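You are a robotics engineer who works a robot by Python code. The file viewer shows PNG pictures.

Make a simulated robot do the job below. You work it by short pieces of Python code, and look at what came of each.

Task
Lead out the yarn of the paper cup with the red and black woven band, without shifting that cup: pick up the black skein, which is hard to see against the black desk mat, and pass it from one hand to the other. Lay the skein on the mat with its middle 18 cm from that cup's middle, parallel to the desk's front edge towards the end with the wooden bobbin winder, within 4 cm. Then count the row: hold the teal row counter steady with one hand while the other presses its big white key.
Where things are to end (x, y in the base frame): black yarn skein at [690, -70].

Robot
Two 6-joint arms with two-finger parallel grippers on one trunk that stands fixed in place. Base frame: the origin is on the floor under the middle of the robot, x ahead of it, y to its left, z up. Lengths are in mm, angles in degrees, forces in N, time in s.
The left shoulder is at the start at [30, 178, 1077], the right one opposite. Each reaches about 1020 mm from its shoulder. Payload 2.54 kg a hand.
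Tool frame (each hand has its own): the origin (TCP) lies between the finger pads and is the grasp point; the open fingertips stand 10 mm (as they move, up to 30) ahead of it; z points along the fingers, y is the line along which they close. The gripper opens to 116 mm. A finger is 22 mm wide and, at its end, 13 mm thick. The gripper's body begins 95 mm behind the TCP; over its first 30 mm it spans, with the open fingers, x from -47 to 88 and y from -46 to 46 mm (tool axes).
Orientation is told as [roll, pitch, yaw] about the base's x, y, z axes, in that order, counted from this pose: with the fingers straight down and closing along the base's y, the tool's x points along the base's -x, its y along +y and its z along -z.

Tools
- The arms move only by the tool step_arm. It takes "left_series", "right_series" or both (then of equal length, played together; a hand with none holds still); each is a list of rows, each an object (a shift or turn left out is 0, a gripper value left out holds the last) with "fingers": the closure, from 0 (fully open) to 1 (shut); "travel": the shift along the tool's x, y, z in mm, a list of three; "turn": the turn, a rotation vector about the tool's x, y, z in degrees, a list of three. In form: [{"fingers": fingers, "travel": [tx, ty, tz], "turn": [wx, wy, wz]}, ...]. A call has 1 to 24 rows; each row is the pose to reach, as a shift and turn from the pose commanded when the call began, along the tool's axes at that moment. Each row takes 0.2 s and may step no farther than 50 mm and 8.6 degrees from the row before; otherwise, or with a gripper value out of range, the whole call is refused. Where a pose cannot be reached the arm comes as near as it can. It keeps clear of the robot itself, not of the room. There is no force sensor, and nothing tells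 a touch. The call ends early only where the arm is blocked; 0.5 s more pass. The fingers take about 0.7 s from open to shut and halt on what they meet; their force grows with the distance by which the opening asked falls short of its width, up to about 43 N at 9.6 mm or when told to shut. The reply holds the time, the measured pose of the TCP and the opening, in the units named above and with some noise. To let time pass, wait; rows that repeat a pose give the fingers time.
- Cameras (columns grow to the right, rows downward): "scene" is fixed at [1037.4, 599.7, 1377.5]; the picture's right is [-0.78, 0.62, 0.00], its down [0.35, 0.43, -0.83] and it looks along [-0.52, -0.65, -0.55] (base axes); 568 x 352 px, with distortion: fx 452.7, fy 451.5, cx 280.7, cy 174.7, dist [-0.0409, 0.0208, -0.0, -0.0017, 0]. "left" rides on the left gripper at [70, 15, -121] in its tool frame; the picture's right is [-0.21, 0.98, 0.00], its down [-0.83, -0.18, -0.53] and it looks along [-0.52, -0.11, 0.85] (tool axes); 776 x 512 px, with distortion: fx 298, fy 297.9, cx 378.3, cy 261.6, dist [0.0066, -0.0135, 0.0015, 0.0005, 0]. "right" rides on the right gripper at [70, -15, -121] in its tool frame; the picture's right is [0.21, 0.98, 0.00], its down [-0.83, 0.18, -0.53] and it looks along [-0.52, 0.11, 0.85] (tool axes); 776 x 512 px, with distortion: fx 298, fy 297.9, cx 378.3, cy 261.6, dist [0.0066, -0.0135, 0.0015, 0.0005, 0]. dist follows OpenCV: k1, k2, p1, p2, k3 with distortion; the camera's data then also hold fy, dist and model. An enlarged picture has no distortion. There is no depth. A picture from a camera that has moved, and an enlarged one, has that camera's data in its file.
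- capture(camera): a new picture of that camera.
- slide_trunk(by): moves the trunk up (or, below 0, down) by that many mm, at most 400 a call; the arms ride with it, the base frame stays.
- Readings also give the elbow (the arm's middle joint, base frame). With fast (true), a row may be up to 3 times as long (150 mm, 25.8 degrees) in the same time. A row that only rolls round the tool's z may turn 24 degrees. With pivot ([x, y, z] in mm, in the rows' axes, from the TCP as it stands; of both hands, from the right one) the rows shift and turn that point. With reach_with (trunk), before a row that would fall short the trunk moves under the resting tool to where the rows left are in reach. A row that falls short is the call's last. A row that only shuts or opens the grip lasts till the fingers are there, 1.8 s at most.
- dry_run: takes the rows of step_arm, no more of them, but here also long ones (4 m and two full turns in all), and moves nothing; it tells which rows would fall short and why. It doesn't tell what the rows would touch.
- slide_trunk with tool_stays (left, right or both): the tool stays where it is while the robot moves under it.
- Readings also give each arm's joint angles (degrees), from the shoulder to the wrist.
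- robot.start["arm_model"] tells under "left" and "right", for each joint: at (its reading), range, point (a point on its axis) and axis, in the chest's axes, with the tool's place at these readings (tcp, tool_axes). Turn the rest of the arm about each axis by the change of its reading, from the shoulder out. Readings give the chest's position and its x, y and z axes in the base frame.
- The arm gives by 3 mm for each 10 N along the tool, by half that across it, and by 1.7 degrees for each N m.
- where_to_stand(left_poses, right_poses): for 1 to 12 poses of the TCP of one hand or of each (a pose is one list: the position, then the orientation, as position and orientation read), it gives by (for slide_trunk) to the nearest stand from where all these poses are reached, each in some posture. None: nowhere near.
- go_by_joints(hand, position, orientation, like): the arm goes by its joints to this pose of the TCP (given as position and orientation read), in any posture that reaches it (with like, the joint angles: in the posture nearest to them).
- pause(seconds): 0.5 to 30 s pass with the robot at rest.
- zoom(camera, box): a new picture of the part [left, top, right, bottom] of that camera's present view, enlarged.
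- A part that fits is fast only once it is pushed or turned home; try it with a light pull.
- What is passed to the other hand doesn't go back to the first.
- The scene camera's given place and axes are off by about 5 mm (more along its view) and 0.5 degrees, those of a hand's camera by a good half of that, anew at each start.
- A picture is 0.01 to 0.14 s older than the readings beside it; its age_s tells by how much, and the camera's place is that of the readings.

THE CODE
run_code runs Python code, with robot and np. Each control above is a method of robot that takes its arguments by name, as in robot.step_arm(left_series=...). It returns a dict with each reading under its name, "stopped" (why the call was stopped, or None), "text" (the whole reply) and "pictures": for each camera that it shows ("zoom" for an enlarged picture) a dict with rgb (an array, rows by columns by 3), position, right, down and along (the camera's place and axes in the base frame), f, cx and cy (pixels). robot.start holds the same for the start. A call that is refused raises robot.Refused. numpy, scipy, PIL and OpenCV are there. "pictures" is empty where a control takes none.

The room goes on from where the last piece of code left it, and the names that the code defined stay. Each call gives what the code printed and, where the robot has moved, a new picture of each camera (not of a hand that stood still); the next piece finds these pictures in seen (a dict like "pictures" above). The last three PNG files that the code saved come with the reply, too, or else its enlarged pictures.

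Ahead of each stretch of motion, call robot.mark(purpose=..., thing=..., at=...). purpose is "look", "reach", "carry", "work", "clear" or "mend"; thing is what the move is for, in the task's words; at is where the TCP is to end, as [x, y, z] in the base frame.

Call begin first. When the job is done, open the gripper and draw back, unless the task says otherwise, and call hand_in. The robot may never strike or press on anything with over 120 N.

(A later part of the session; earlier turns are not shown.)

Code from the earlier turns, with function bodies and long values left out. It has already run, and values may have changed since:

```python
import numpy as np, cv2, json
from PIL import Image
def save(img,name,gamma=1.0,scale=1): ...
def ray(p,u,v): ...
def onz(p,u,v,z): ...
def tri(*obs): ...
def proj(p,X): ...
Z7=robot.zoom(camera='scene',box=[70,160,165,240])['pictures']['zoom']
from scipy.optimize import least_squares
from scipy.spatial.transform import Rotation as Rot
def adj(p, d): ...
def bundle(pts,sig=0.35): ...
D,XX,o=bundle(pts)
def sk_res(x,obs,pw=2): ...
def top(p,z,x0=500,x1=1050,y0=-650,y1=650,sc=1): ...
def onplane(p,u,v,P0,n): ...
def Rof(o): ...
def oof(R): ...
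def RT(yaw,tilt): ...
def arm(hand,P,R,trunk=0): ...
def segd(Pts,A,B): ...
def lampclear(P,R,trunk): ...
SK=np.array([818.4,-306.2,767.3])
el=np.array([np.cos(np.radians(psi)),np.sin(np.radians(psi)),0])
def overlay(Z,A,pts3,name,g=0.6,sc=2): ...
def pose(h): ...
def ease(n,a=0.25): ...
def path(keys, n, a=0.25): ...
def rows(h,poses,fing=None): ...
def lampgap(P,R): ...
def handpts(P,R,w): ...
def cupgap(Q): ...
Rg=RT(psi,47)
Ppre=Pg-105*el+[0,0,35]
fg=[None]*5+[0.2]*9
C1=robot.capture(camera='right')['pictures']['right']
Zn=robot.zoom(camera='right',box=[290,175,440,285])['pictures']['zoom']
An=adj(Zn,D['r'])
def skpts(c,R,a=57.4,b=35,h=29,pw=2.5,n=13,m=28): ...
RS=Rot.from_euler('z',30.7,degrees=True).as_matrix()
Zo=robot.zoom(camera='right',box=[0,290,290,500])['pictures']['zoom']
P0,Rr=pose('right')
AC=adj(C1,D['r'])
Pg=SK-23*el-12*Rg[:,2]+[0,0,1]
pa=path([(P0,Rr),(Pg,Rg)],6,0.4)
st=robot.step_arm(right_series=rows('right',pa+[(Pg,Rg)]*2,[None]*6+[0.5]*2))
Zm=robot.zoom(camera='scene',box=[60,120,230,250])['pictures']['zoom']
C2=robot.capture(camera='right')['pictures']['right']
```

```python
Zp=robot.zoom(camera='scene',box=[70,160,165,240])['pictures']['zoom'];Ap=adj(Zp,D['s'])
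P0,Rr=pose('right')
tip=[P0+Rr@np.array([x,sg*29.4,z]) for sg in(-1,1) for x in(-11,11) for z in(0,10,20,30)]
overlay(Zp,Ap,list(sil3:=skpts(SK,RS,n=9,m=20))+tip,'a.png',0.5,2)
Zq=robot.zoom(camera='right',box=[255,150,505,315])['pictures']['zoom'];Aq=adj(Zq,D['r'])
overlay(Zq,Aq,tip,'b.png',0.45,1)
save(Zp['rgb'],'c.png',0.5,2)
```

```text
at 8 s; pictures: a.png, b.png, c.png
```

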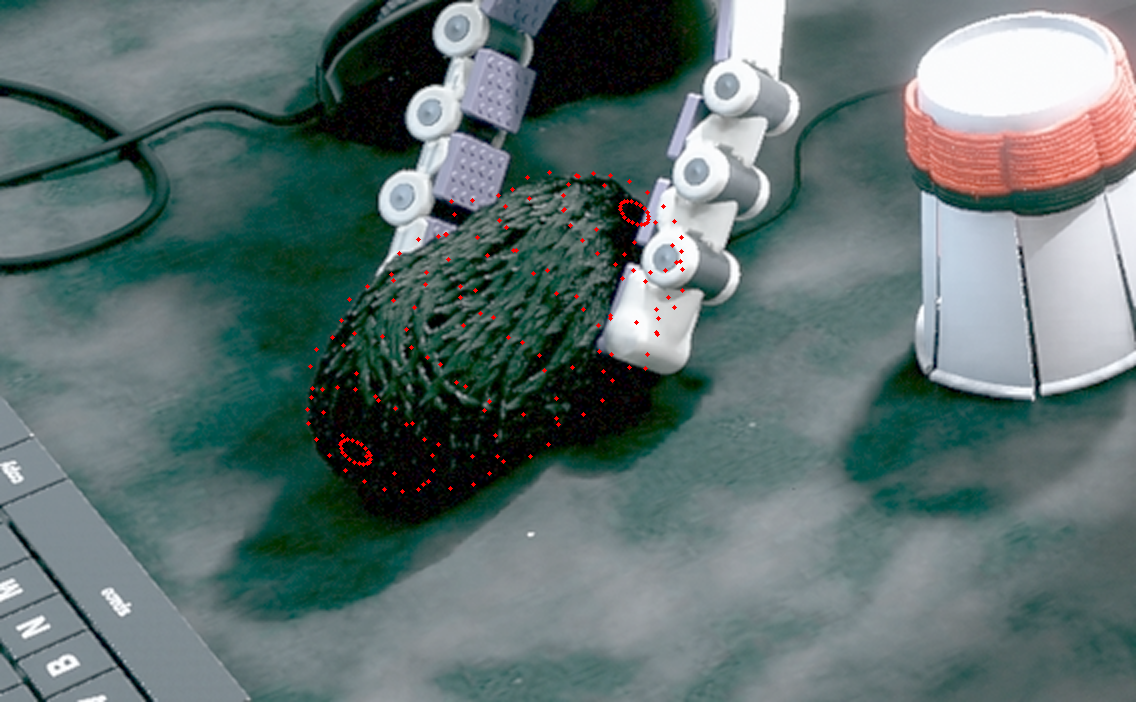

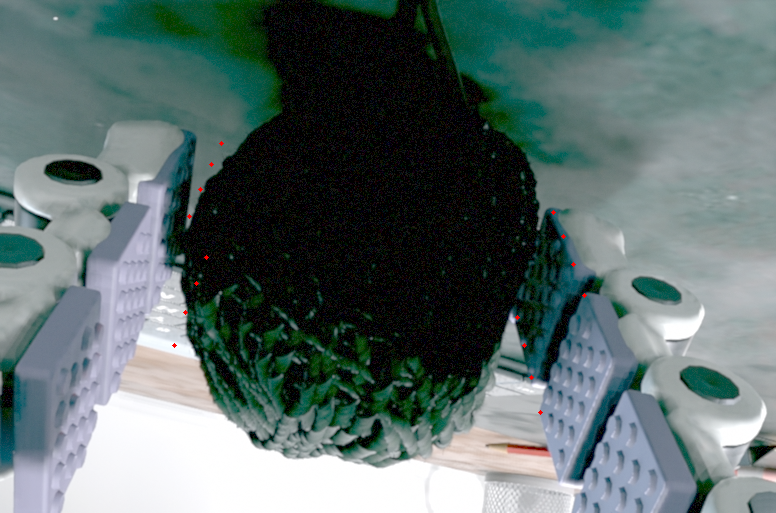

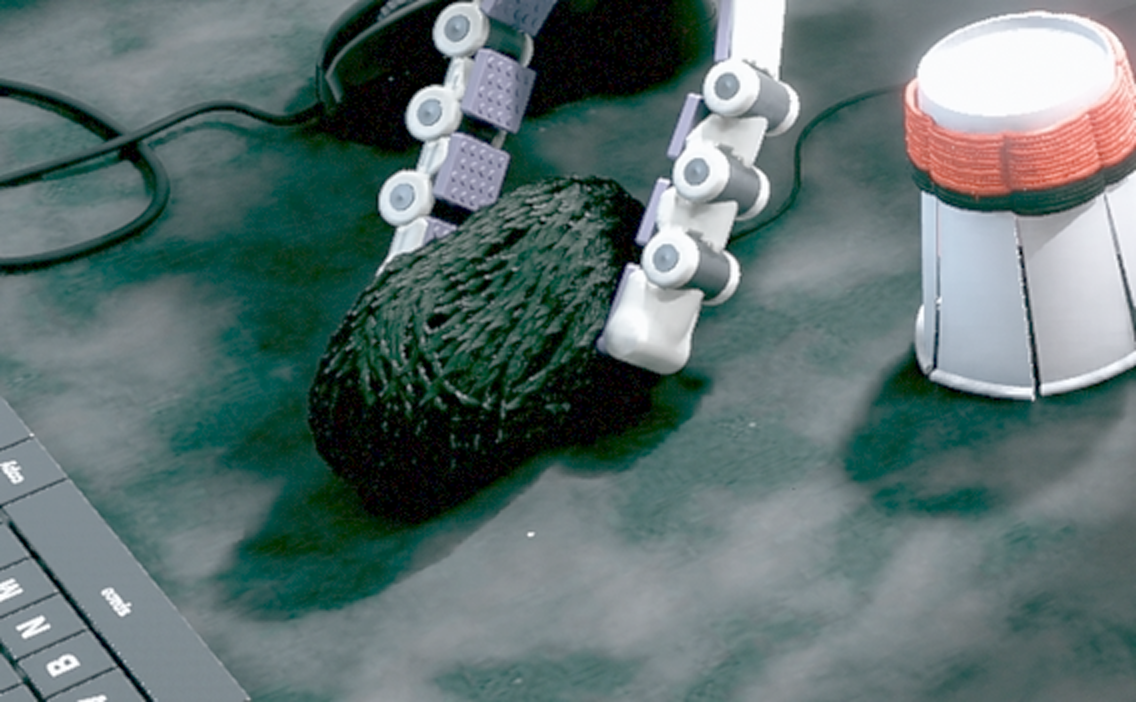

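```python
P0,Rr=pose('right')
SKc=SK+np.array([1,0,0]);cT=Rr.T@(SKc-P0);RsT=Rr.T@RS
print('skein in tool',cT)
def rk(c,yaw,T):
    R=RT(yaw,T);return (np.array(c,float)-R@cT,R)
HO=np.array([682,-55,842.]);psih=64
k1=rk([797,-321,797],31,51)
keys=[k1,rk([725,-345,838],32,57),rk([640,-310,862],38,60),rk([612,-215,866],47,58),rk([640,-115,854],57,51),rk(HO,psih,47)]
pl1=path([(P0,Rr),rk([811,-311,783],31,48.5),k1],4,0.4)
pc=path(keys,20,0.18)
for P,R in pl1+pc:
    Q=handpts(P,R,64);c=P+R@cT;Sq=skpts(c,R@RsT)
    print(c.round(),arm('right',P,R,-119)['W'].round(),lampgap(P,R),'cup',round(cupgap(Q)),round(cupgap(Sq)),'z',Q[:,2].min().round(),Sq[:,2].min().round())
print(robot.dry_run(right_series=rows('right',pl1+pc))['text'])
```

```text
skein in tool [-12.5   -1.52  30.48]
[ 817. -308.  773.] [ 635. -416.  950.] [109.  50. 117. 171. 106.] cup 29 61 z 762.0 744.0
[ 810. -312.  784.] [ 625. -421.  957.] [113.  48. 108. 160.  96.] cup 29 59 z 773.0 755.0
[ 801. -318.  793.] [ 612. -430.  960.] [117.  49. 102. 151.  91.] cup 29 57 z 781.0 764.0
[ 797. -321.  797.] [ 606. -434.  961.] [118.  51. 100. 148.  90.] cup 30 57 z 785.0 767.0
[ 793. -323.  800.] [ 600. -437.  962.] [120.  52.  97. 144.  88.] cup 29 55 z 787.0 770.0
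[ 780. -330.  808.] [ 585. -445.  965.] [126.  55.  92. 135.  85.] cup 28 51 z 795.0 778.0
[ 762. -338.  820.] [ 563. -456.  970.] [135.  62.  88. 123.  72.] cup 30 48 z 806.0 789.0
[ 739. -344.  832.] [ 538. -466.  975.] [148.  73.  86. 113.  62.] cup 36 45 z 817.0 800.0
[ 715. -345.  842.] [ 512. -472.  979.] [161.  86.  87. 106.  59.] cup 40 38 z 827.0 810.0
[ 689. -340.  850.] [ 487. -473.  983.] [175. 100.  89. 102.  64.] cup 48 31 z 835.0 818.0
[ 664. -329.  857.] [ 465. -470.  986.] [188. 114.  90. 100.  73.] cup 61 26 z 840.0 824.0
[ 643. -313.  861.] [ 448. -461.  988.] [200. 124.  88.  96.  82.] cup 71 25 z 843.0 829.0
[ 627. -291.  865.] [ 439. -448.  991.] [209. 130.  83.  91.  89.] cup 73 26 z 846.0 832.0
[ 617. -266.  866.] [ 436. -429.  995.] [217. 132.  75.  83.  94.] cup 63 28 z 849.0 834.0
[ 613. -238.  867.] [ 440. -408.  998.] [223. 130.  66.  74.  96.] cup 50 33 z 851.0 834.0
[ 612. -210.  866.] [ 449. -386. 1002.] [227. 125.  57.  65.  98.] cup 43 42 z 851.0 834.0
[ 615. -183.  864.] [ 463. -363. 1007.] [229. 118.  50.  58.  98.] cup 42 50 z 849.0 833.0
[ 622. -157.  861.] [ 480. -340. 1011.] [228. 111.  47.  55.  87.] cup 47 60 z 847.0 830.0
[ 631. -133.  857.] [ 500. -317. 1015.] [225. 103.  50.  58.  70.] cup 53 70 z 844.0 827.0
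[ 643. -110.  853.] [ 523. -296. 1018.] [220.  98.  57.  66.  56.] cup 64 80 z 841.0 824.0
[656. -89. 849.] [ 546. -276. 1020.] [213.  95.  66.  80.  48.] cup 76 92 z 837.0 820.0
[669. -71. 845.] [ 568. -259. 1020.] [206.  96.  77.  95.  49.] cup 64 105 z 834.0 816.0
[679. -59. 843.] [ 583. -247. 1021.] [200.  97.  84. 106.  53.] cup 57 114 z 832.0 814.0
[682. -55. 842.] [ 589. -243. 1021.] [198.  98.  87. 111.  55.] cup 55 118 z 831.0 813.0
right 24 rows, max step 27.1 mm 3.1 deg
every row is in reach
at 8 s; pictures: scene
```

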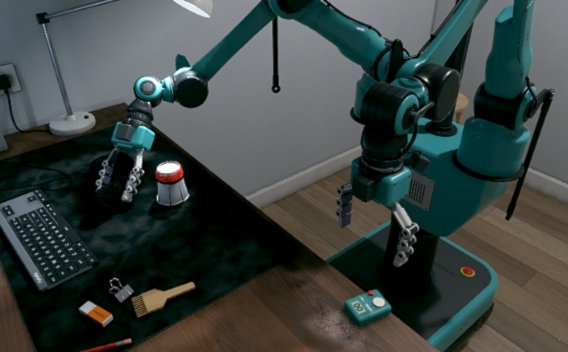

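```python
robot.mark(purpose='carry',thing='black yarn skein',at=[float(v) for v in keys[-1][0].round()])
st=robot.step_arm(right_series=rows('right',[(P0,Rr)]+pl1,[0.58]*5));print(st['text'])
Zp=robot.zoom(camera='scene',box=[70,140,190,240])['pictures']['zoom'];Ap=adj(Zp,D['s'])
P0,Rr=pose('right')
overlay(Zp,Ap,list(skpts(P0+Rr@cT,Rr@RsT,n=9,m=20)),'a.png',0.5,2)
Zq=robot.zoom(camera='right',box=[255,150,505,315])['pictures']['zoom'];Aq=adj(Zq,D['r'])
save(Zq['rgb'],'b.png',0.45)
```

```text
right 5 rows, max step 13.4 mm 1.5 deg
t: 10.2
left_position: [544.4, 236.2, 860.2]
left_orientation: [0.2, 0.1, 0.0]
left_gripper_width: 116.1
left_joint angles: [6.5, 22.9, 0.0, 122.4, 0.0, 89.9, -6.5]
left_elbow: [164.9, 193.5, 1282.1]
right_position: [768.5, -335.4, 806.0]
right_orientation: [-0.2, -51.3, 30.7]
right_gripper_width: 49.6
right_joint angles: [24.0, 51.5, 0.0, 130.9, 45.6, 62.8, -66.2]
right_elbow: [283.3, -290.4, 1175.2]
right joints allow a turn about the tool's z of: [230.0, -100.0]
trunk travel left (down, up): [-5.0, 535.0]
chest position: [3.4, 0.4, 956.4]
chest axes: [[1.0, 0.0001, -0.0033], [-0.0001, 1.0, 0.0006], [0.0033, -0.0006, 1.0]]
at 10 s; pictures: scene, right, a.png, b.png
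```

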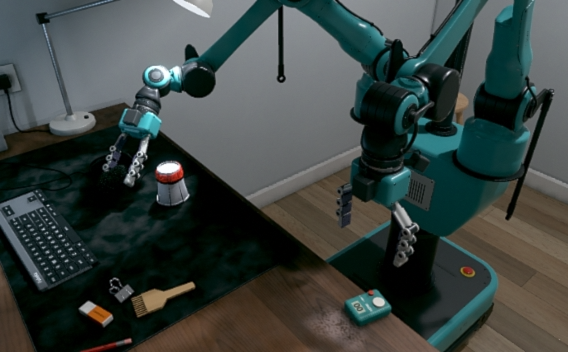

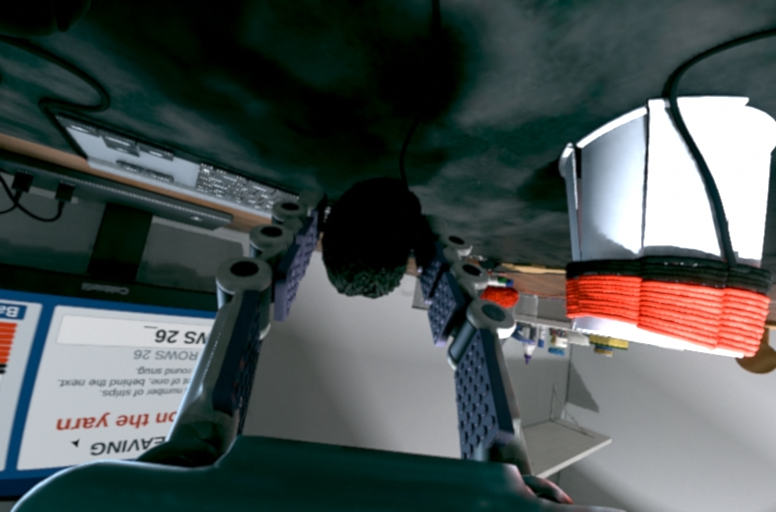

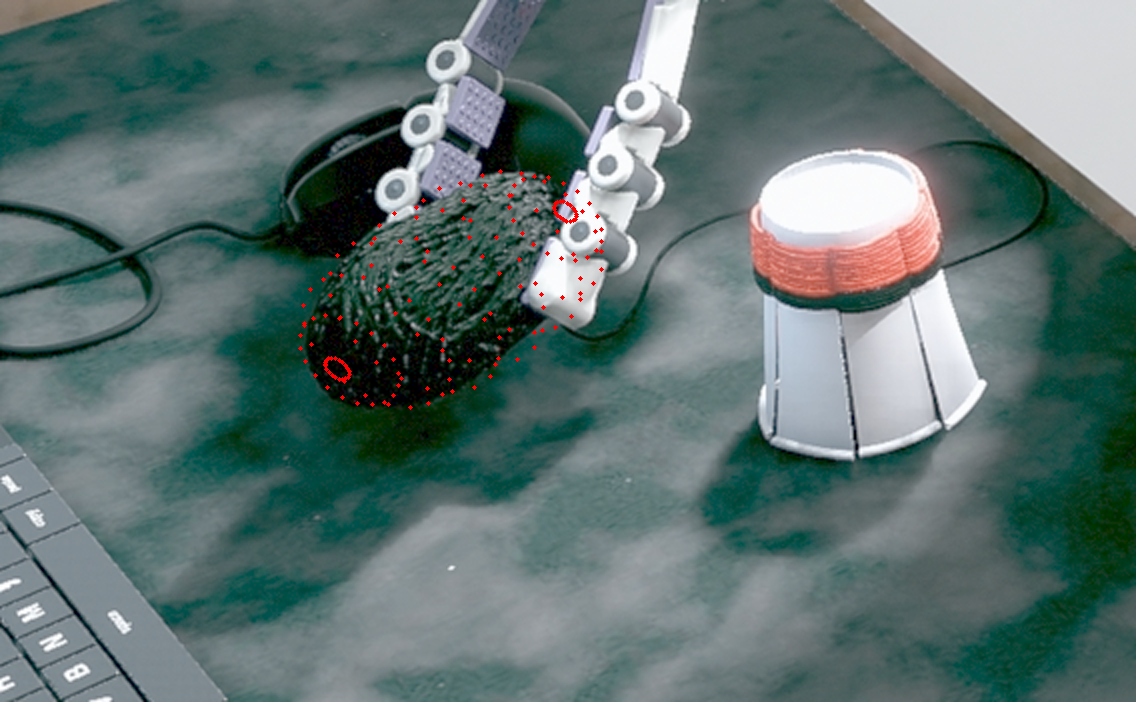

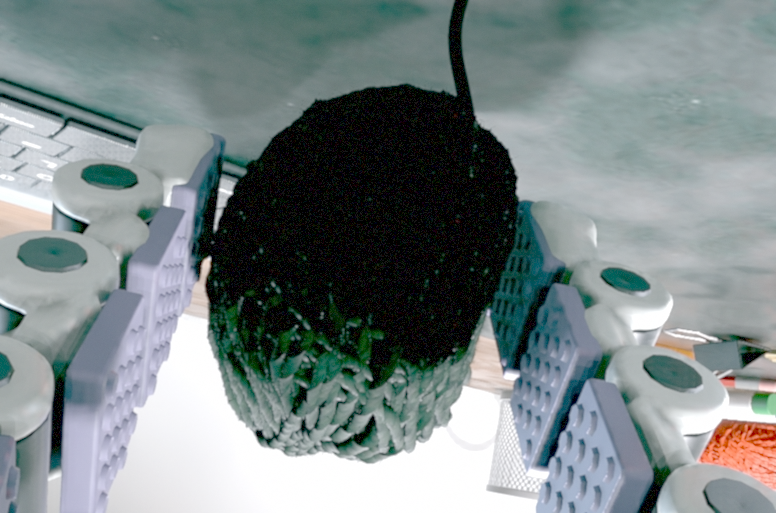

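```python
from scipy.spatial import cKDTree
def handpts(P,R,w):
    q=[]
    adv=np.interp(w,[0,58,93,116],[20,18,9,0])
    for sg in(-1,1):
        for z in np.arange(-74,11,6):
            for x in(-12,0,12):
                for t in(0,13 if z>-8 else 23): q.append((x,sg*(w/2+t),z+adv))
    for x in np.linspace(-47,35,6):
        for y in np.linspace(-46,46,6):
            for z in(-95,-110,-125,-150,-180,-210): q.append((x,y,z))
    for x in(60,90):
        for y in(-30,0,30):
            for z in(-110,-125,-145): q.append((x,y,z))
    for x in(-50,0,50):
        for y in(-50,0,50):
            for z in(-225,-245,-280): q.append((x,y,z))
    return P+np.array(q)@R.T
def gap(A,B): return float(cKDTree(A).query(B)[0].min())
P0,Rr=pose('right');PL,RL=pose('left')
pc=path([(P0,Rr)]+keys[1:],21,0.18)
eh=np.array([np.cos(np.radians(psih)),np.sin(np.radians(psih)),0])
RLg=RT(psih-180,18);PLg=HO+27*eh-17*RLg[:,2]
PLpre=PLg-65*RLg[:,2]+25*eh
plL=path([(PL,RL),(np.array([655,140,895.]),RT(-58,9)),(PLpre,RLg)],21,0.18)
for (P,R),(Pl,Rl) in zip(pc,plL):
    Q=handpts(P,R,54);c=P+R@cT;Sq=skpts(c,R@RsT);QL=handpts(Pl,Rl,100)
    print(c.round(),Pl.round(),lampgap(P,R).min(),round(cupgap(Sq)),round(gap(Q,QL)),round(gap(Sq,QL)))
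print('at grip',gap(handpts(*pc[-1],54),handpts(PLg,RLg,54)))
rr=rows('right',pc);rl=rows('left',plL,[None]*8+[0.2]*13)
dr=robot.dry_run(right_series=rr+rr[-1:],left_series=rl+rows('left',[(PLg,RLg)]));print(dr['text'])
```

```text
[ 793. -323.  799.] [547. 234. 861.] 53.0 54 491 506
[ 781. -329.  807.] [555. 229. 863.] 56.0 51 485 499
[ 764. -336.  818.] [566. 220. 867.] 62.0 48 476 488
[ 744. -343.  829.] [580. 210. 871.] 64.0 46 465 475
[ 721. -345.  840.] [593. 200. 875.] 59.0 40 452 459
[ 696. -342.  848.] [605. 190. 879.] 62.0 33 436 439
[ 672. -334.  855.] [617. 180. 883.] 69.0 27 418 415
[ 650. -320.  860.] [629. 169. 886.] 79.0 26 397 389
[ 633. -301.  863.] [640. 158. 890.] 86.0 25 372 360
[ 621. -278.  866.] [650. 146. 893.] 80.0 26 344 328
[ 615. -253.  867.] [660. 134. 897.] 71.0 30 315 295
[ 612. -226.  866.] [668. 121. 900.] 62.0 37 285 260
[ 613. -199.  865.] [676. 108. 903.] 54.0 45 254 226
[ 617. -174.  863.] [683.  95. 906.] 48.0 53 224 193
[ 624. -150.  860.] [690.  81. 908.] 47.0 62 196 163
[ 634. -128.  856.] [696.  67. 911.] 51.0 72 169 133
[ 645. -106.  852.] [702.  52. 913.] 54.0 83 144 107
[658. -86. 849.] [707.  38. 916.] 48.0 94 122 84
[670. -70. 845.] [712.  26. 918.] 49.0 106 104 70
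[679. -59. 843.] [715.  17. 919.] 53.0 115 94 63
[682. -55. 842.] [716.  15. 920.] 55.0 118 91 61
at grip 16.30090253374303
right 21 rows, max step 25.9 mm 3.0 deg
left 21 rows, max step 16.9 mm 6.4 deg
left 1 rows, max step 303.0 mm 116.9 deg
every row is in reach
at 10 s; pictures: scene
```

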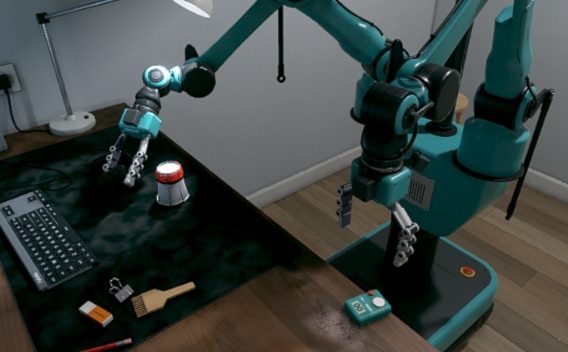

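```python
robot.mark(purpose='carry',thing='black yarn skein',at=[float(v) for v in keys[-1][0].round()])
st=robot.step_arm(right_series=rr,left_series=rl);print(st['text'])
Zp=robot.zoom(camera='scene',box=[110,110,290,260])['pictures']['zoom'];Ap=adj(Zp,D['s'])
P0,Rr=pose('right')
overlay(Zp,Ap,list(skpts(P0+Rr@cT,Rr@RsT,b=30,n=9,m=20)),'a.png',0.5,2)
Zq=robot.zoom(camera='right',box=[255,150,505,315])['pictures']['zoom'];Aq=adj(Zq,D['r'])
save(Zq['rgb'],'b.png',0.45)
Zr=robot.zoom(camera='left',box=[230,120,560,340])['pictures']['zoom'];Ar=adj(Zr,D['l'])
overlay(Zr,Ar,list(skpts(P0+Rr@cT,Rr@RsT,b=30,n=9,m=20)),'c.png',0.5,1.5)
```

```text
t: 15.6
left_position: [713.8, 15.4, 922.3]
left_orientation: [-0.1, -18.0, -116.1]
left_gripper_width: 92.7
left_joint angles: [-7.6, 55.8, 0.0, 89.3, 17.2, 95.4, -107.6]
left_elbow: [318.4, 141.8, 1156.7]
right_position: [665.4, -83.5, 853.1]
right_orientation: [0.3, -47.0, 63.7]
right_gripper_width: 49.9
right_joint angles: [6.8, 36.9, 0.0, 131.2, 45.4, 76.1, -76.6]
right_elbow: [240.1, -202.0, 1237.3]
left joints allow a turn about the tool's z of: [60.0, -280.0]
right joints allow a turn about the tool's z of: [250.0, -90.0]
trunk travel left (down, up): [-5.0, 535.0]
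chest position: [2.6, 0.0, 954.6]
chest axes: [[1.0, 0.0, -0.0039], [0.0, 1.0, 0.0004], [0.0039, -0.0004, 1.0]]
at 16 s; pictures: scene, right, left, a.png, b.png, c.png
```

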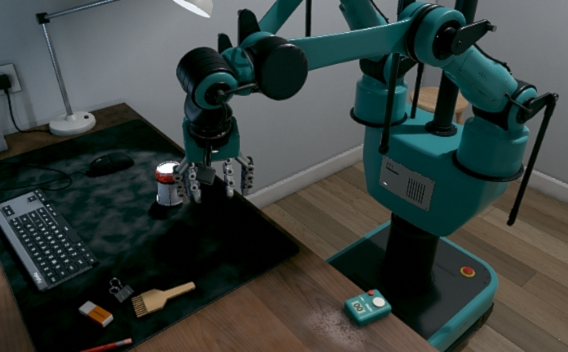

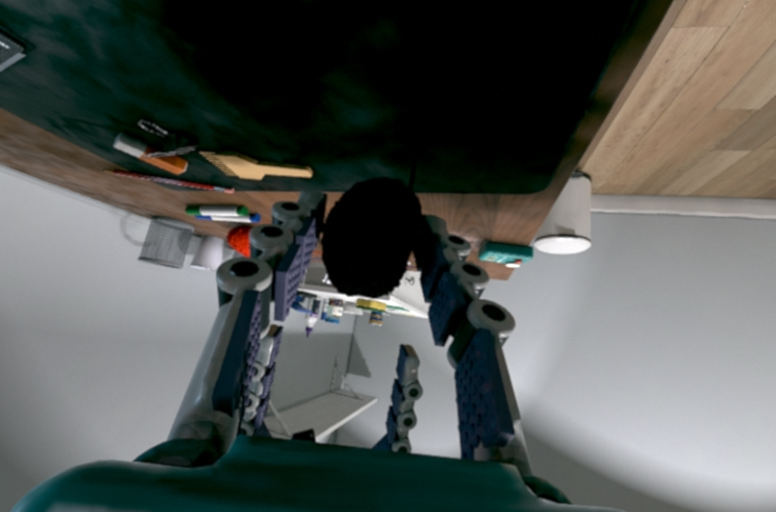

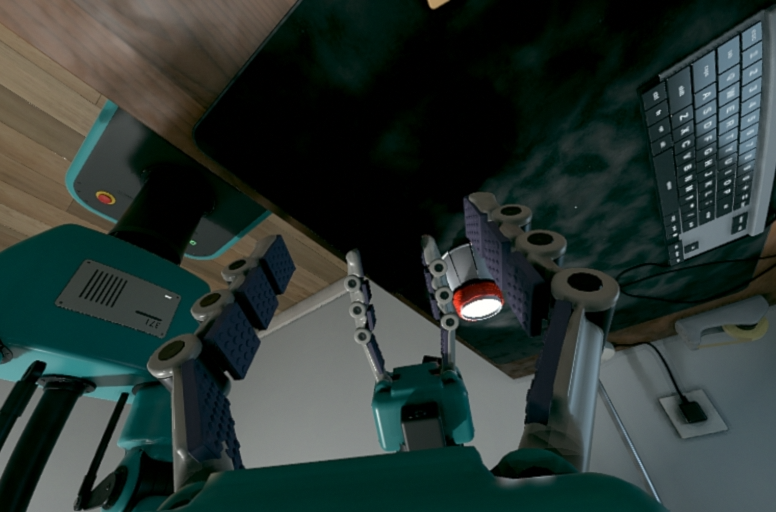

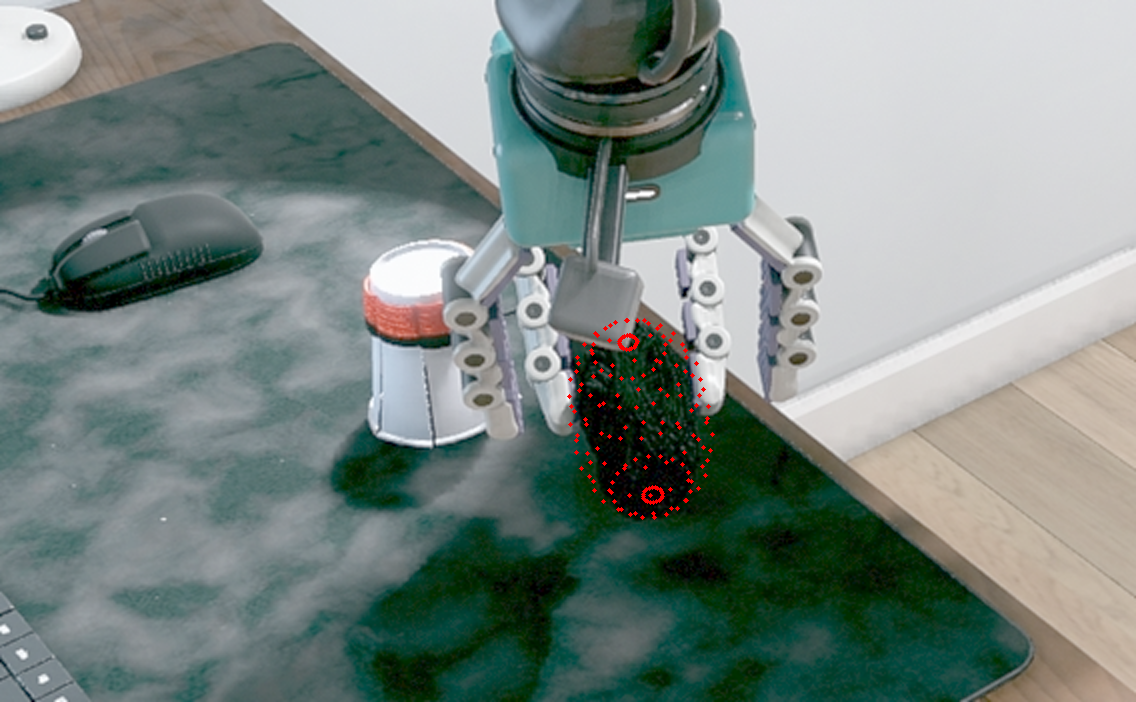

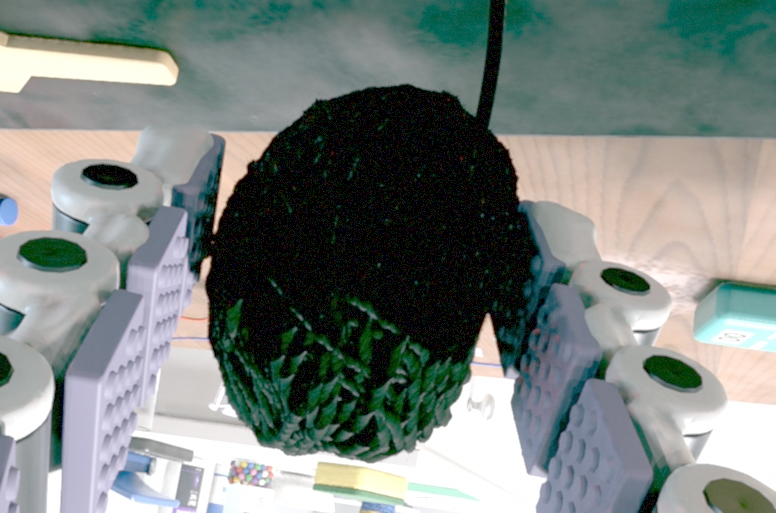

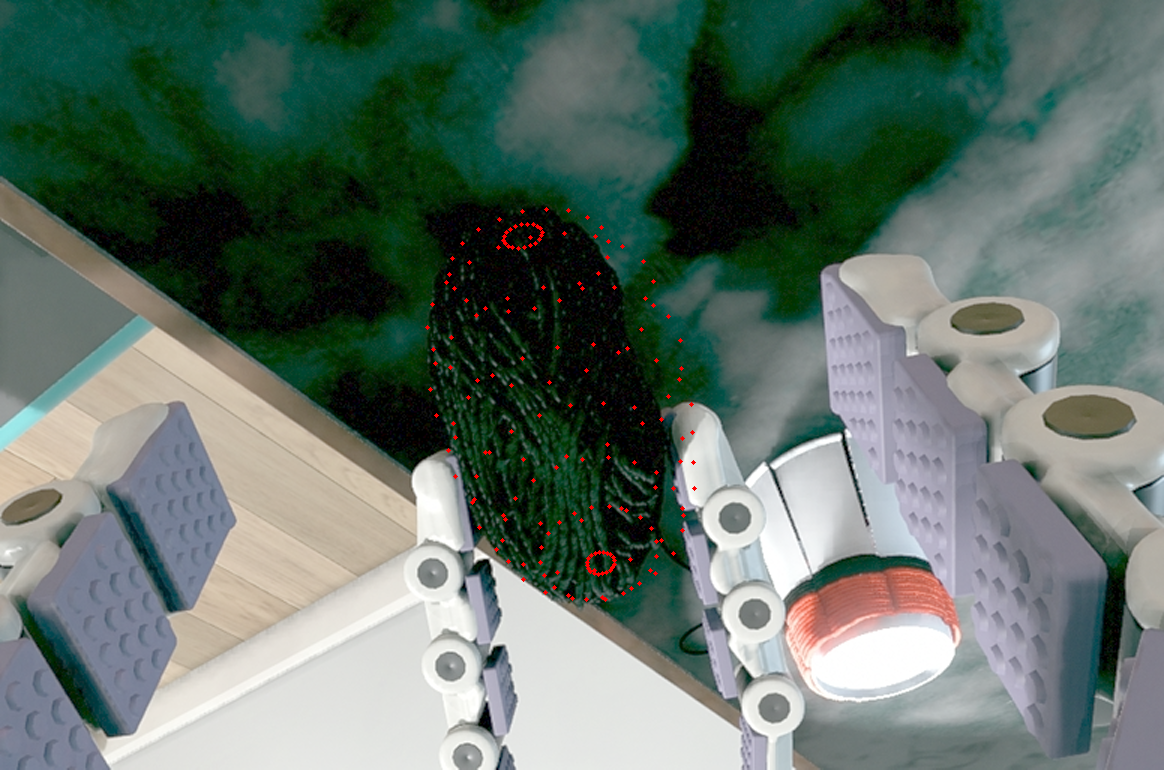

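```python
P0,Rr=pose('right');PL,RL=pose('left')
cT2=cT.copy();cT2[1]=0.5
cH=P0+Rr@cT2;print('skein',cH)
PLg=cH+25.5*eh-17*RLg[:,2]+[0,0,-1]
pg=path([(PL,RL),(PLg-28*RLg[:,2]+4*eh,RLg),(PLg,RLg)],6,0.4)
print([round(gap(handpts(P0,Rr,54),handpts(P,R,93))) for P,R in pg],gap(handpts(P0,Rr,54),handpts(PLg,RLg,48)))
robot.mark(purpose='reach',thing='black yarn skein',at=[float(v) for v in PLg.round()])
st=robot.step_arm(left_series=rows('left',pg+[(PLg,RLg)],[None]*6+[0.62]));print(st['text'])
Zp=robot.zoom(camera='scene',box=[150,150,270,250])['pictures']['zoom'];Ap=adj(Zp,D['s'])
save(Zp['rgb'],'a.png',0.45,2)
Zq=robot.zoom(camera='right',box=[255,150,505,315])['pictures']['zoom'];Aq=adj(Zq,D['r'])
save(Zq['rgb'],'b.png',0.45)
Zr=robot.zoom(camera='left',box=[230,130,560,370])['pictures']['zoom'];Ar=adj(Zr,D['l'])
save(Zr['rgb'],'c.png',0.45,1.5)
```

```text
skein [678.46 -55.59 841.46]
[85, 69, 50, 32, 20, 17] 15.117273516802545
left 7 rows, max step 19.3 mm 0.1 deg
t: 19.2
left_position: [691.8, -28.1, 857.4]
left_orientation: [0.1, -18.0, -116.1]
left_gripper_width: 44.1
left_joint angles: [-11.3, 53.9, 0.0, 102.5, 17.5, 94.2, -104.2]
left_elbow: [310.1, 119.3, 1165.1]
right_position: [665.4, -83.6, 853.1]
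right_orientation: [0.3, -47.0, 63.7]
right_gripper_width: 48.6
right_joint angles: [6.8, 36.9, 0.0, 131.2, 45.4, 76.1, -76.6]
right_elbow: [240.1, -202.0, 1237.3]
left joints allow a turn about the tool's z of: [60.0, -270.0]
trunk travel left (down, up): [-5.0, 535.0]
chest position: [2.6, -0.2, 954.6]
chest axes: [[1.0, 0.0, -0.0039], [0.0, 1.0, 0.0006], [0.0039, -0.0006, 1.0]]
at 20 s; pictures: scene, left, a.png, b.png, c.png
```

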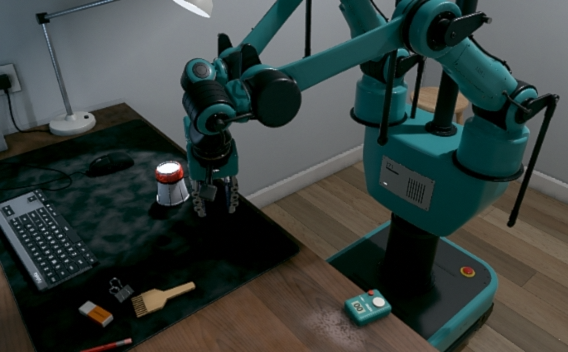

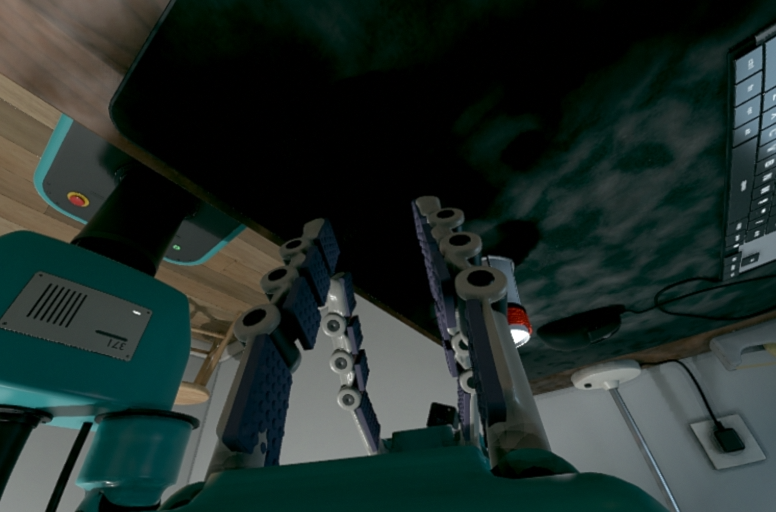

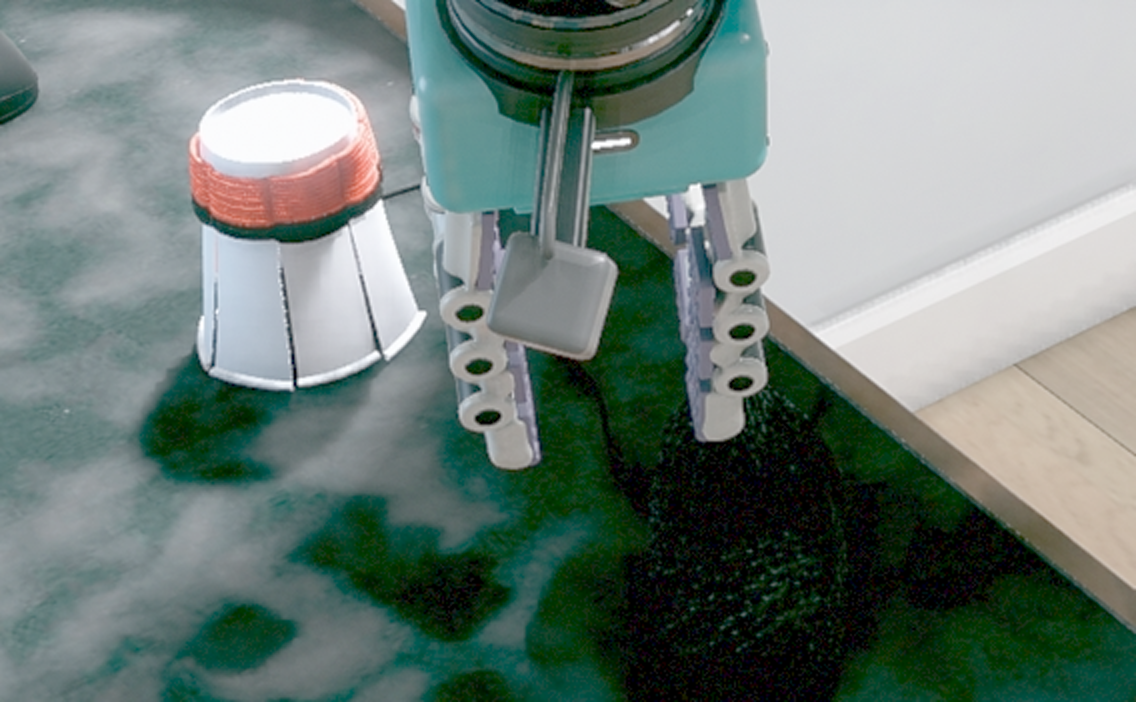

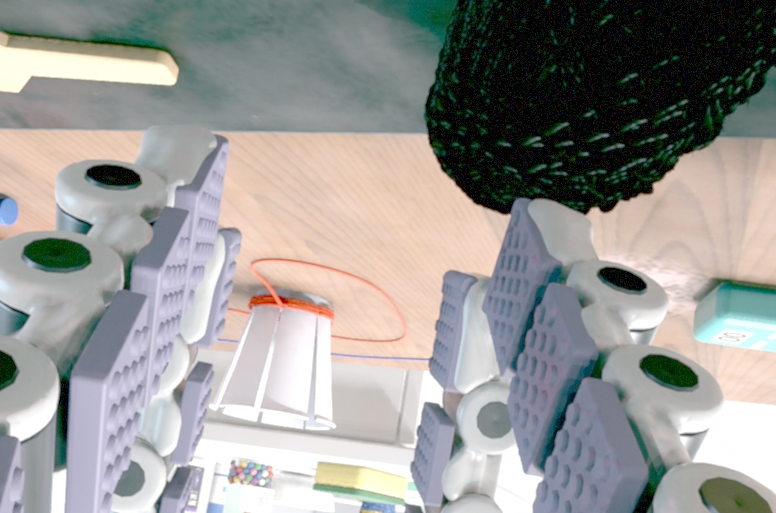

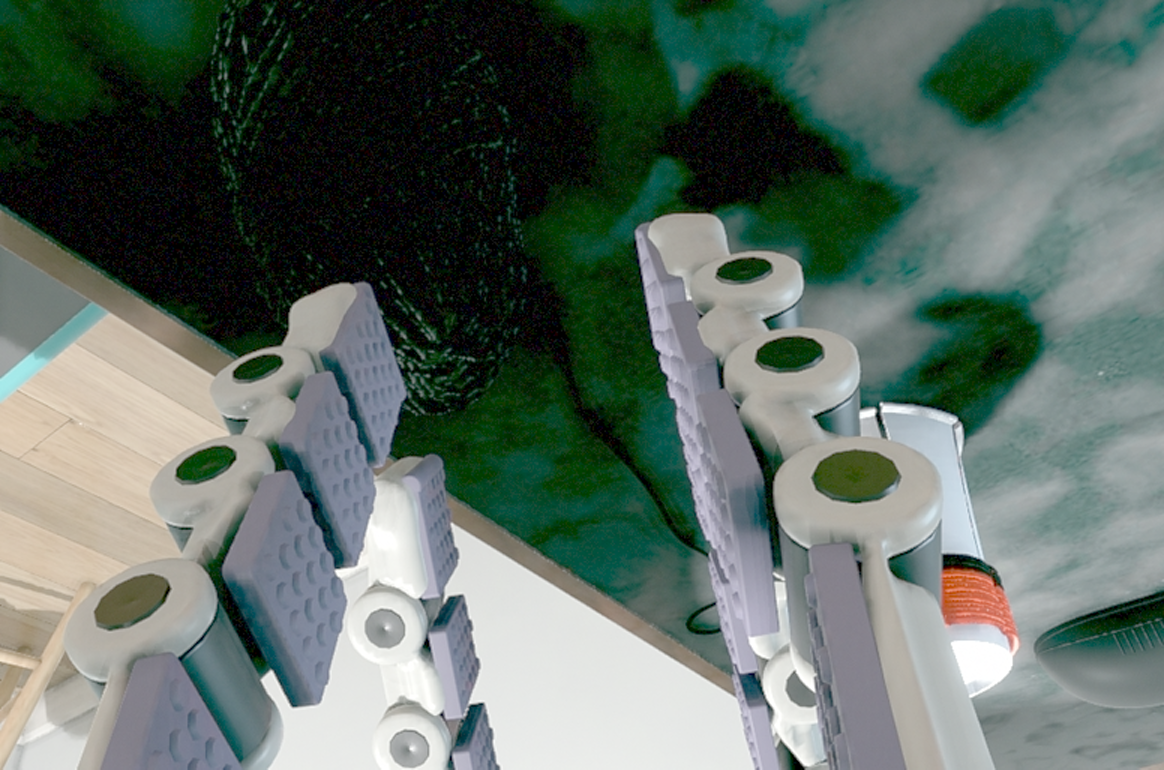

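```python
Zp=robot.zoom(camera='scene',box=[170,180,265,260])['pictures']['zoom'];Ap=adj(Zp,D['s'])
save(Zp['rgb'],'a.png',0.4,2)
Zq=robot.zoom(camera='right',box=[330,20,590,230])['pictures']['zoom'];Aq=adj(Zq,D['r'])
save(Zq['rgb'],'b.png',0.4,1.5)
Zr=robot.zoom(camera='left',box=[235,60,460,260])['pictures']['zoom'];Ar=adj(Zr,D['l'])
save(Zr['rgb'],'c.png',0.4,1.5)
```

```text
at 21 s; pictures: a.png, b.png, c.png
```

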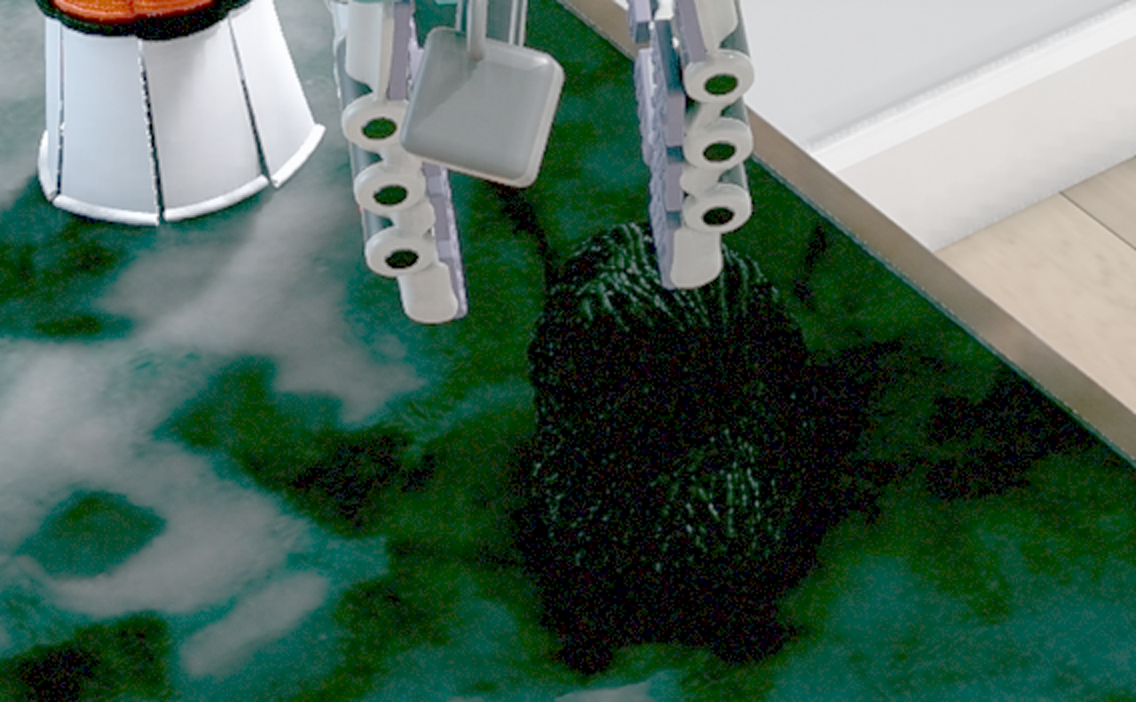

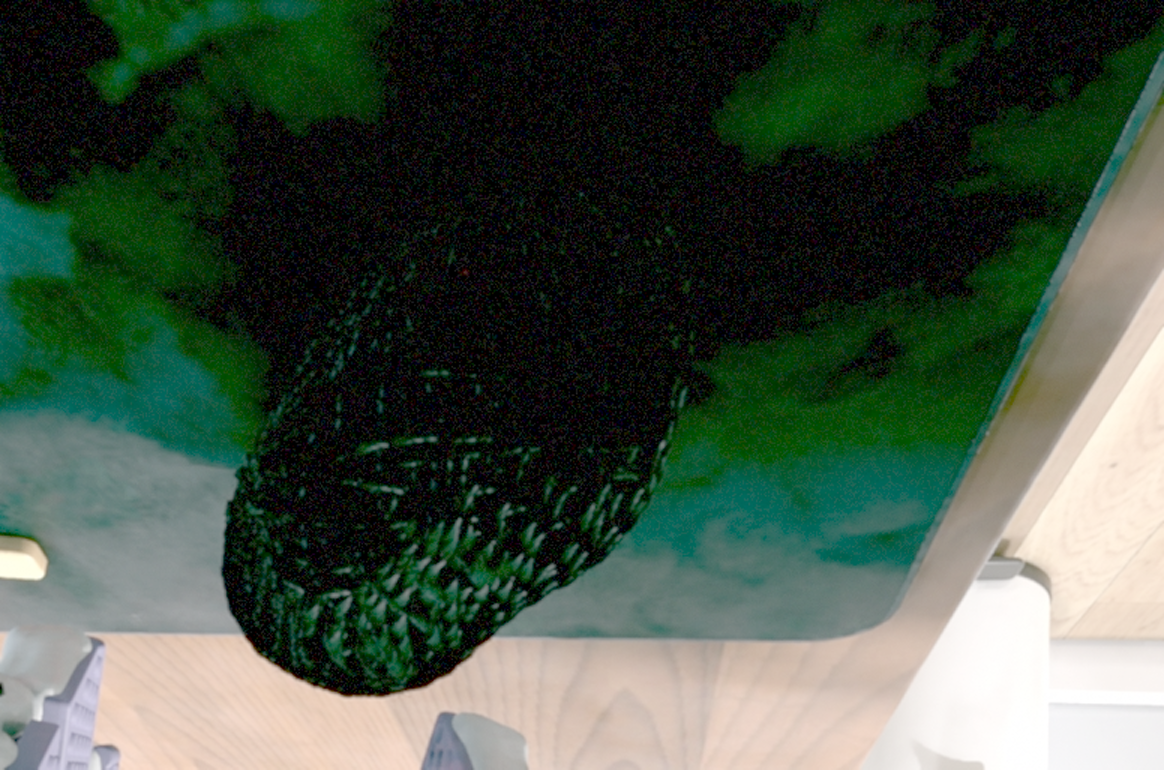

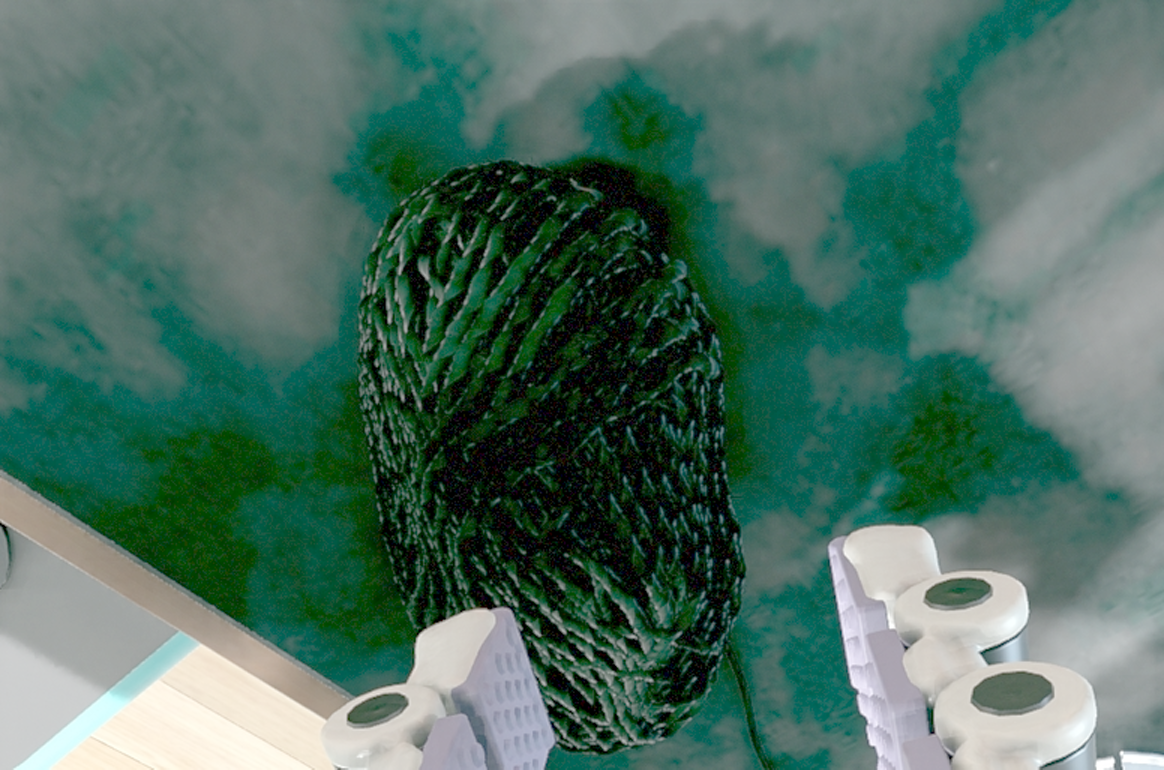

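```python
silL=np.array([(500,160),(450,172),(400,203),(372,250),(360,320),(362,400),(378,500),(395,580),(600,752),(670,738),(715,680),(743,590),(738,525),(724,440),(720,350),(690,280),(645,220),(575,175)])/1.5
silR=np.array([(225,530),(225,590),(250,645),(300,680),(370,695),(440,675),(500,630),(580,575),(640,520),(680,420),(693,340),(685,260),(250,455),(290,380),(350,300),(420,235)])/1.5
silS=np.array([(630,225),(580,250),(545,300),(530,360),(530,480),(760,270),(795,330)])/2
for pw in(2.5,3):
    f=least_squares(sk_res,[660,-30,768,57,35,29,60],args=([(Ar,silL),(Aq,silR),(Ap,silS)],pw))
    print(pw,f.x,f.cost)
Zc2=robot.zoom(camera='scene',box=[70,160,165,240])['pictures']['zoom']
a=cv2.cvtColor(Z7['rgb'],cv2.COLOR_RGB2GRAY);b=cv2.cvtColor(Zc2['rgb'],cv2.COLOR_RGB2GRAY)
Image.fromarray(cv2.resize(np.dstack([a,b,b]),None,fx=2,fy=2)).save('a.png')
Zs=robot.zoom(camera='left',box=[330,200,560,400])['pictures']['zoom']
save(Zs['rgb'],'b.png',0.4,1.5)
Zt=robot.zoom(camera='right',box=[200,0,600,264])['pictures']['zoom']
save(Zt['rgb'],'c.png',0.4,1.5)
```

```text
2.5 [663.61 -37.18 772.07  58.94  32.98  29.    58.2 ] 118.33396792588387
3 [663.65 -36.9  771.59  56.1   32.55  28.57  57.95] 118.32167278508115
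at 21 s; pictures: a.png, b.png, c.png
```

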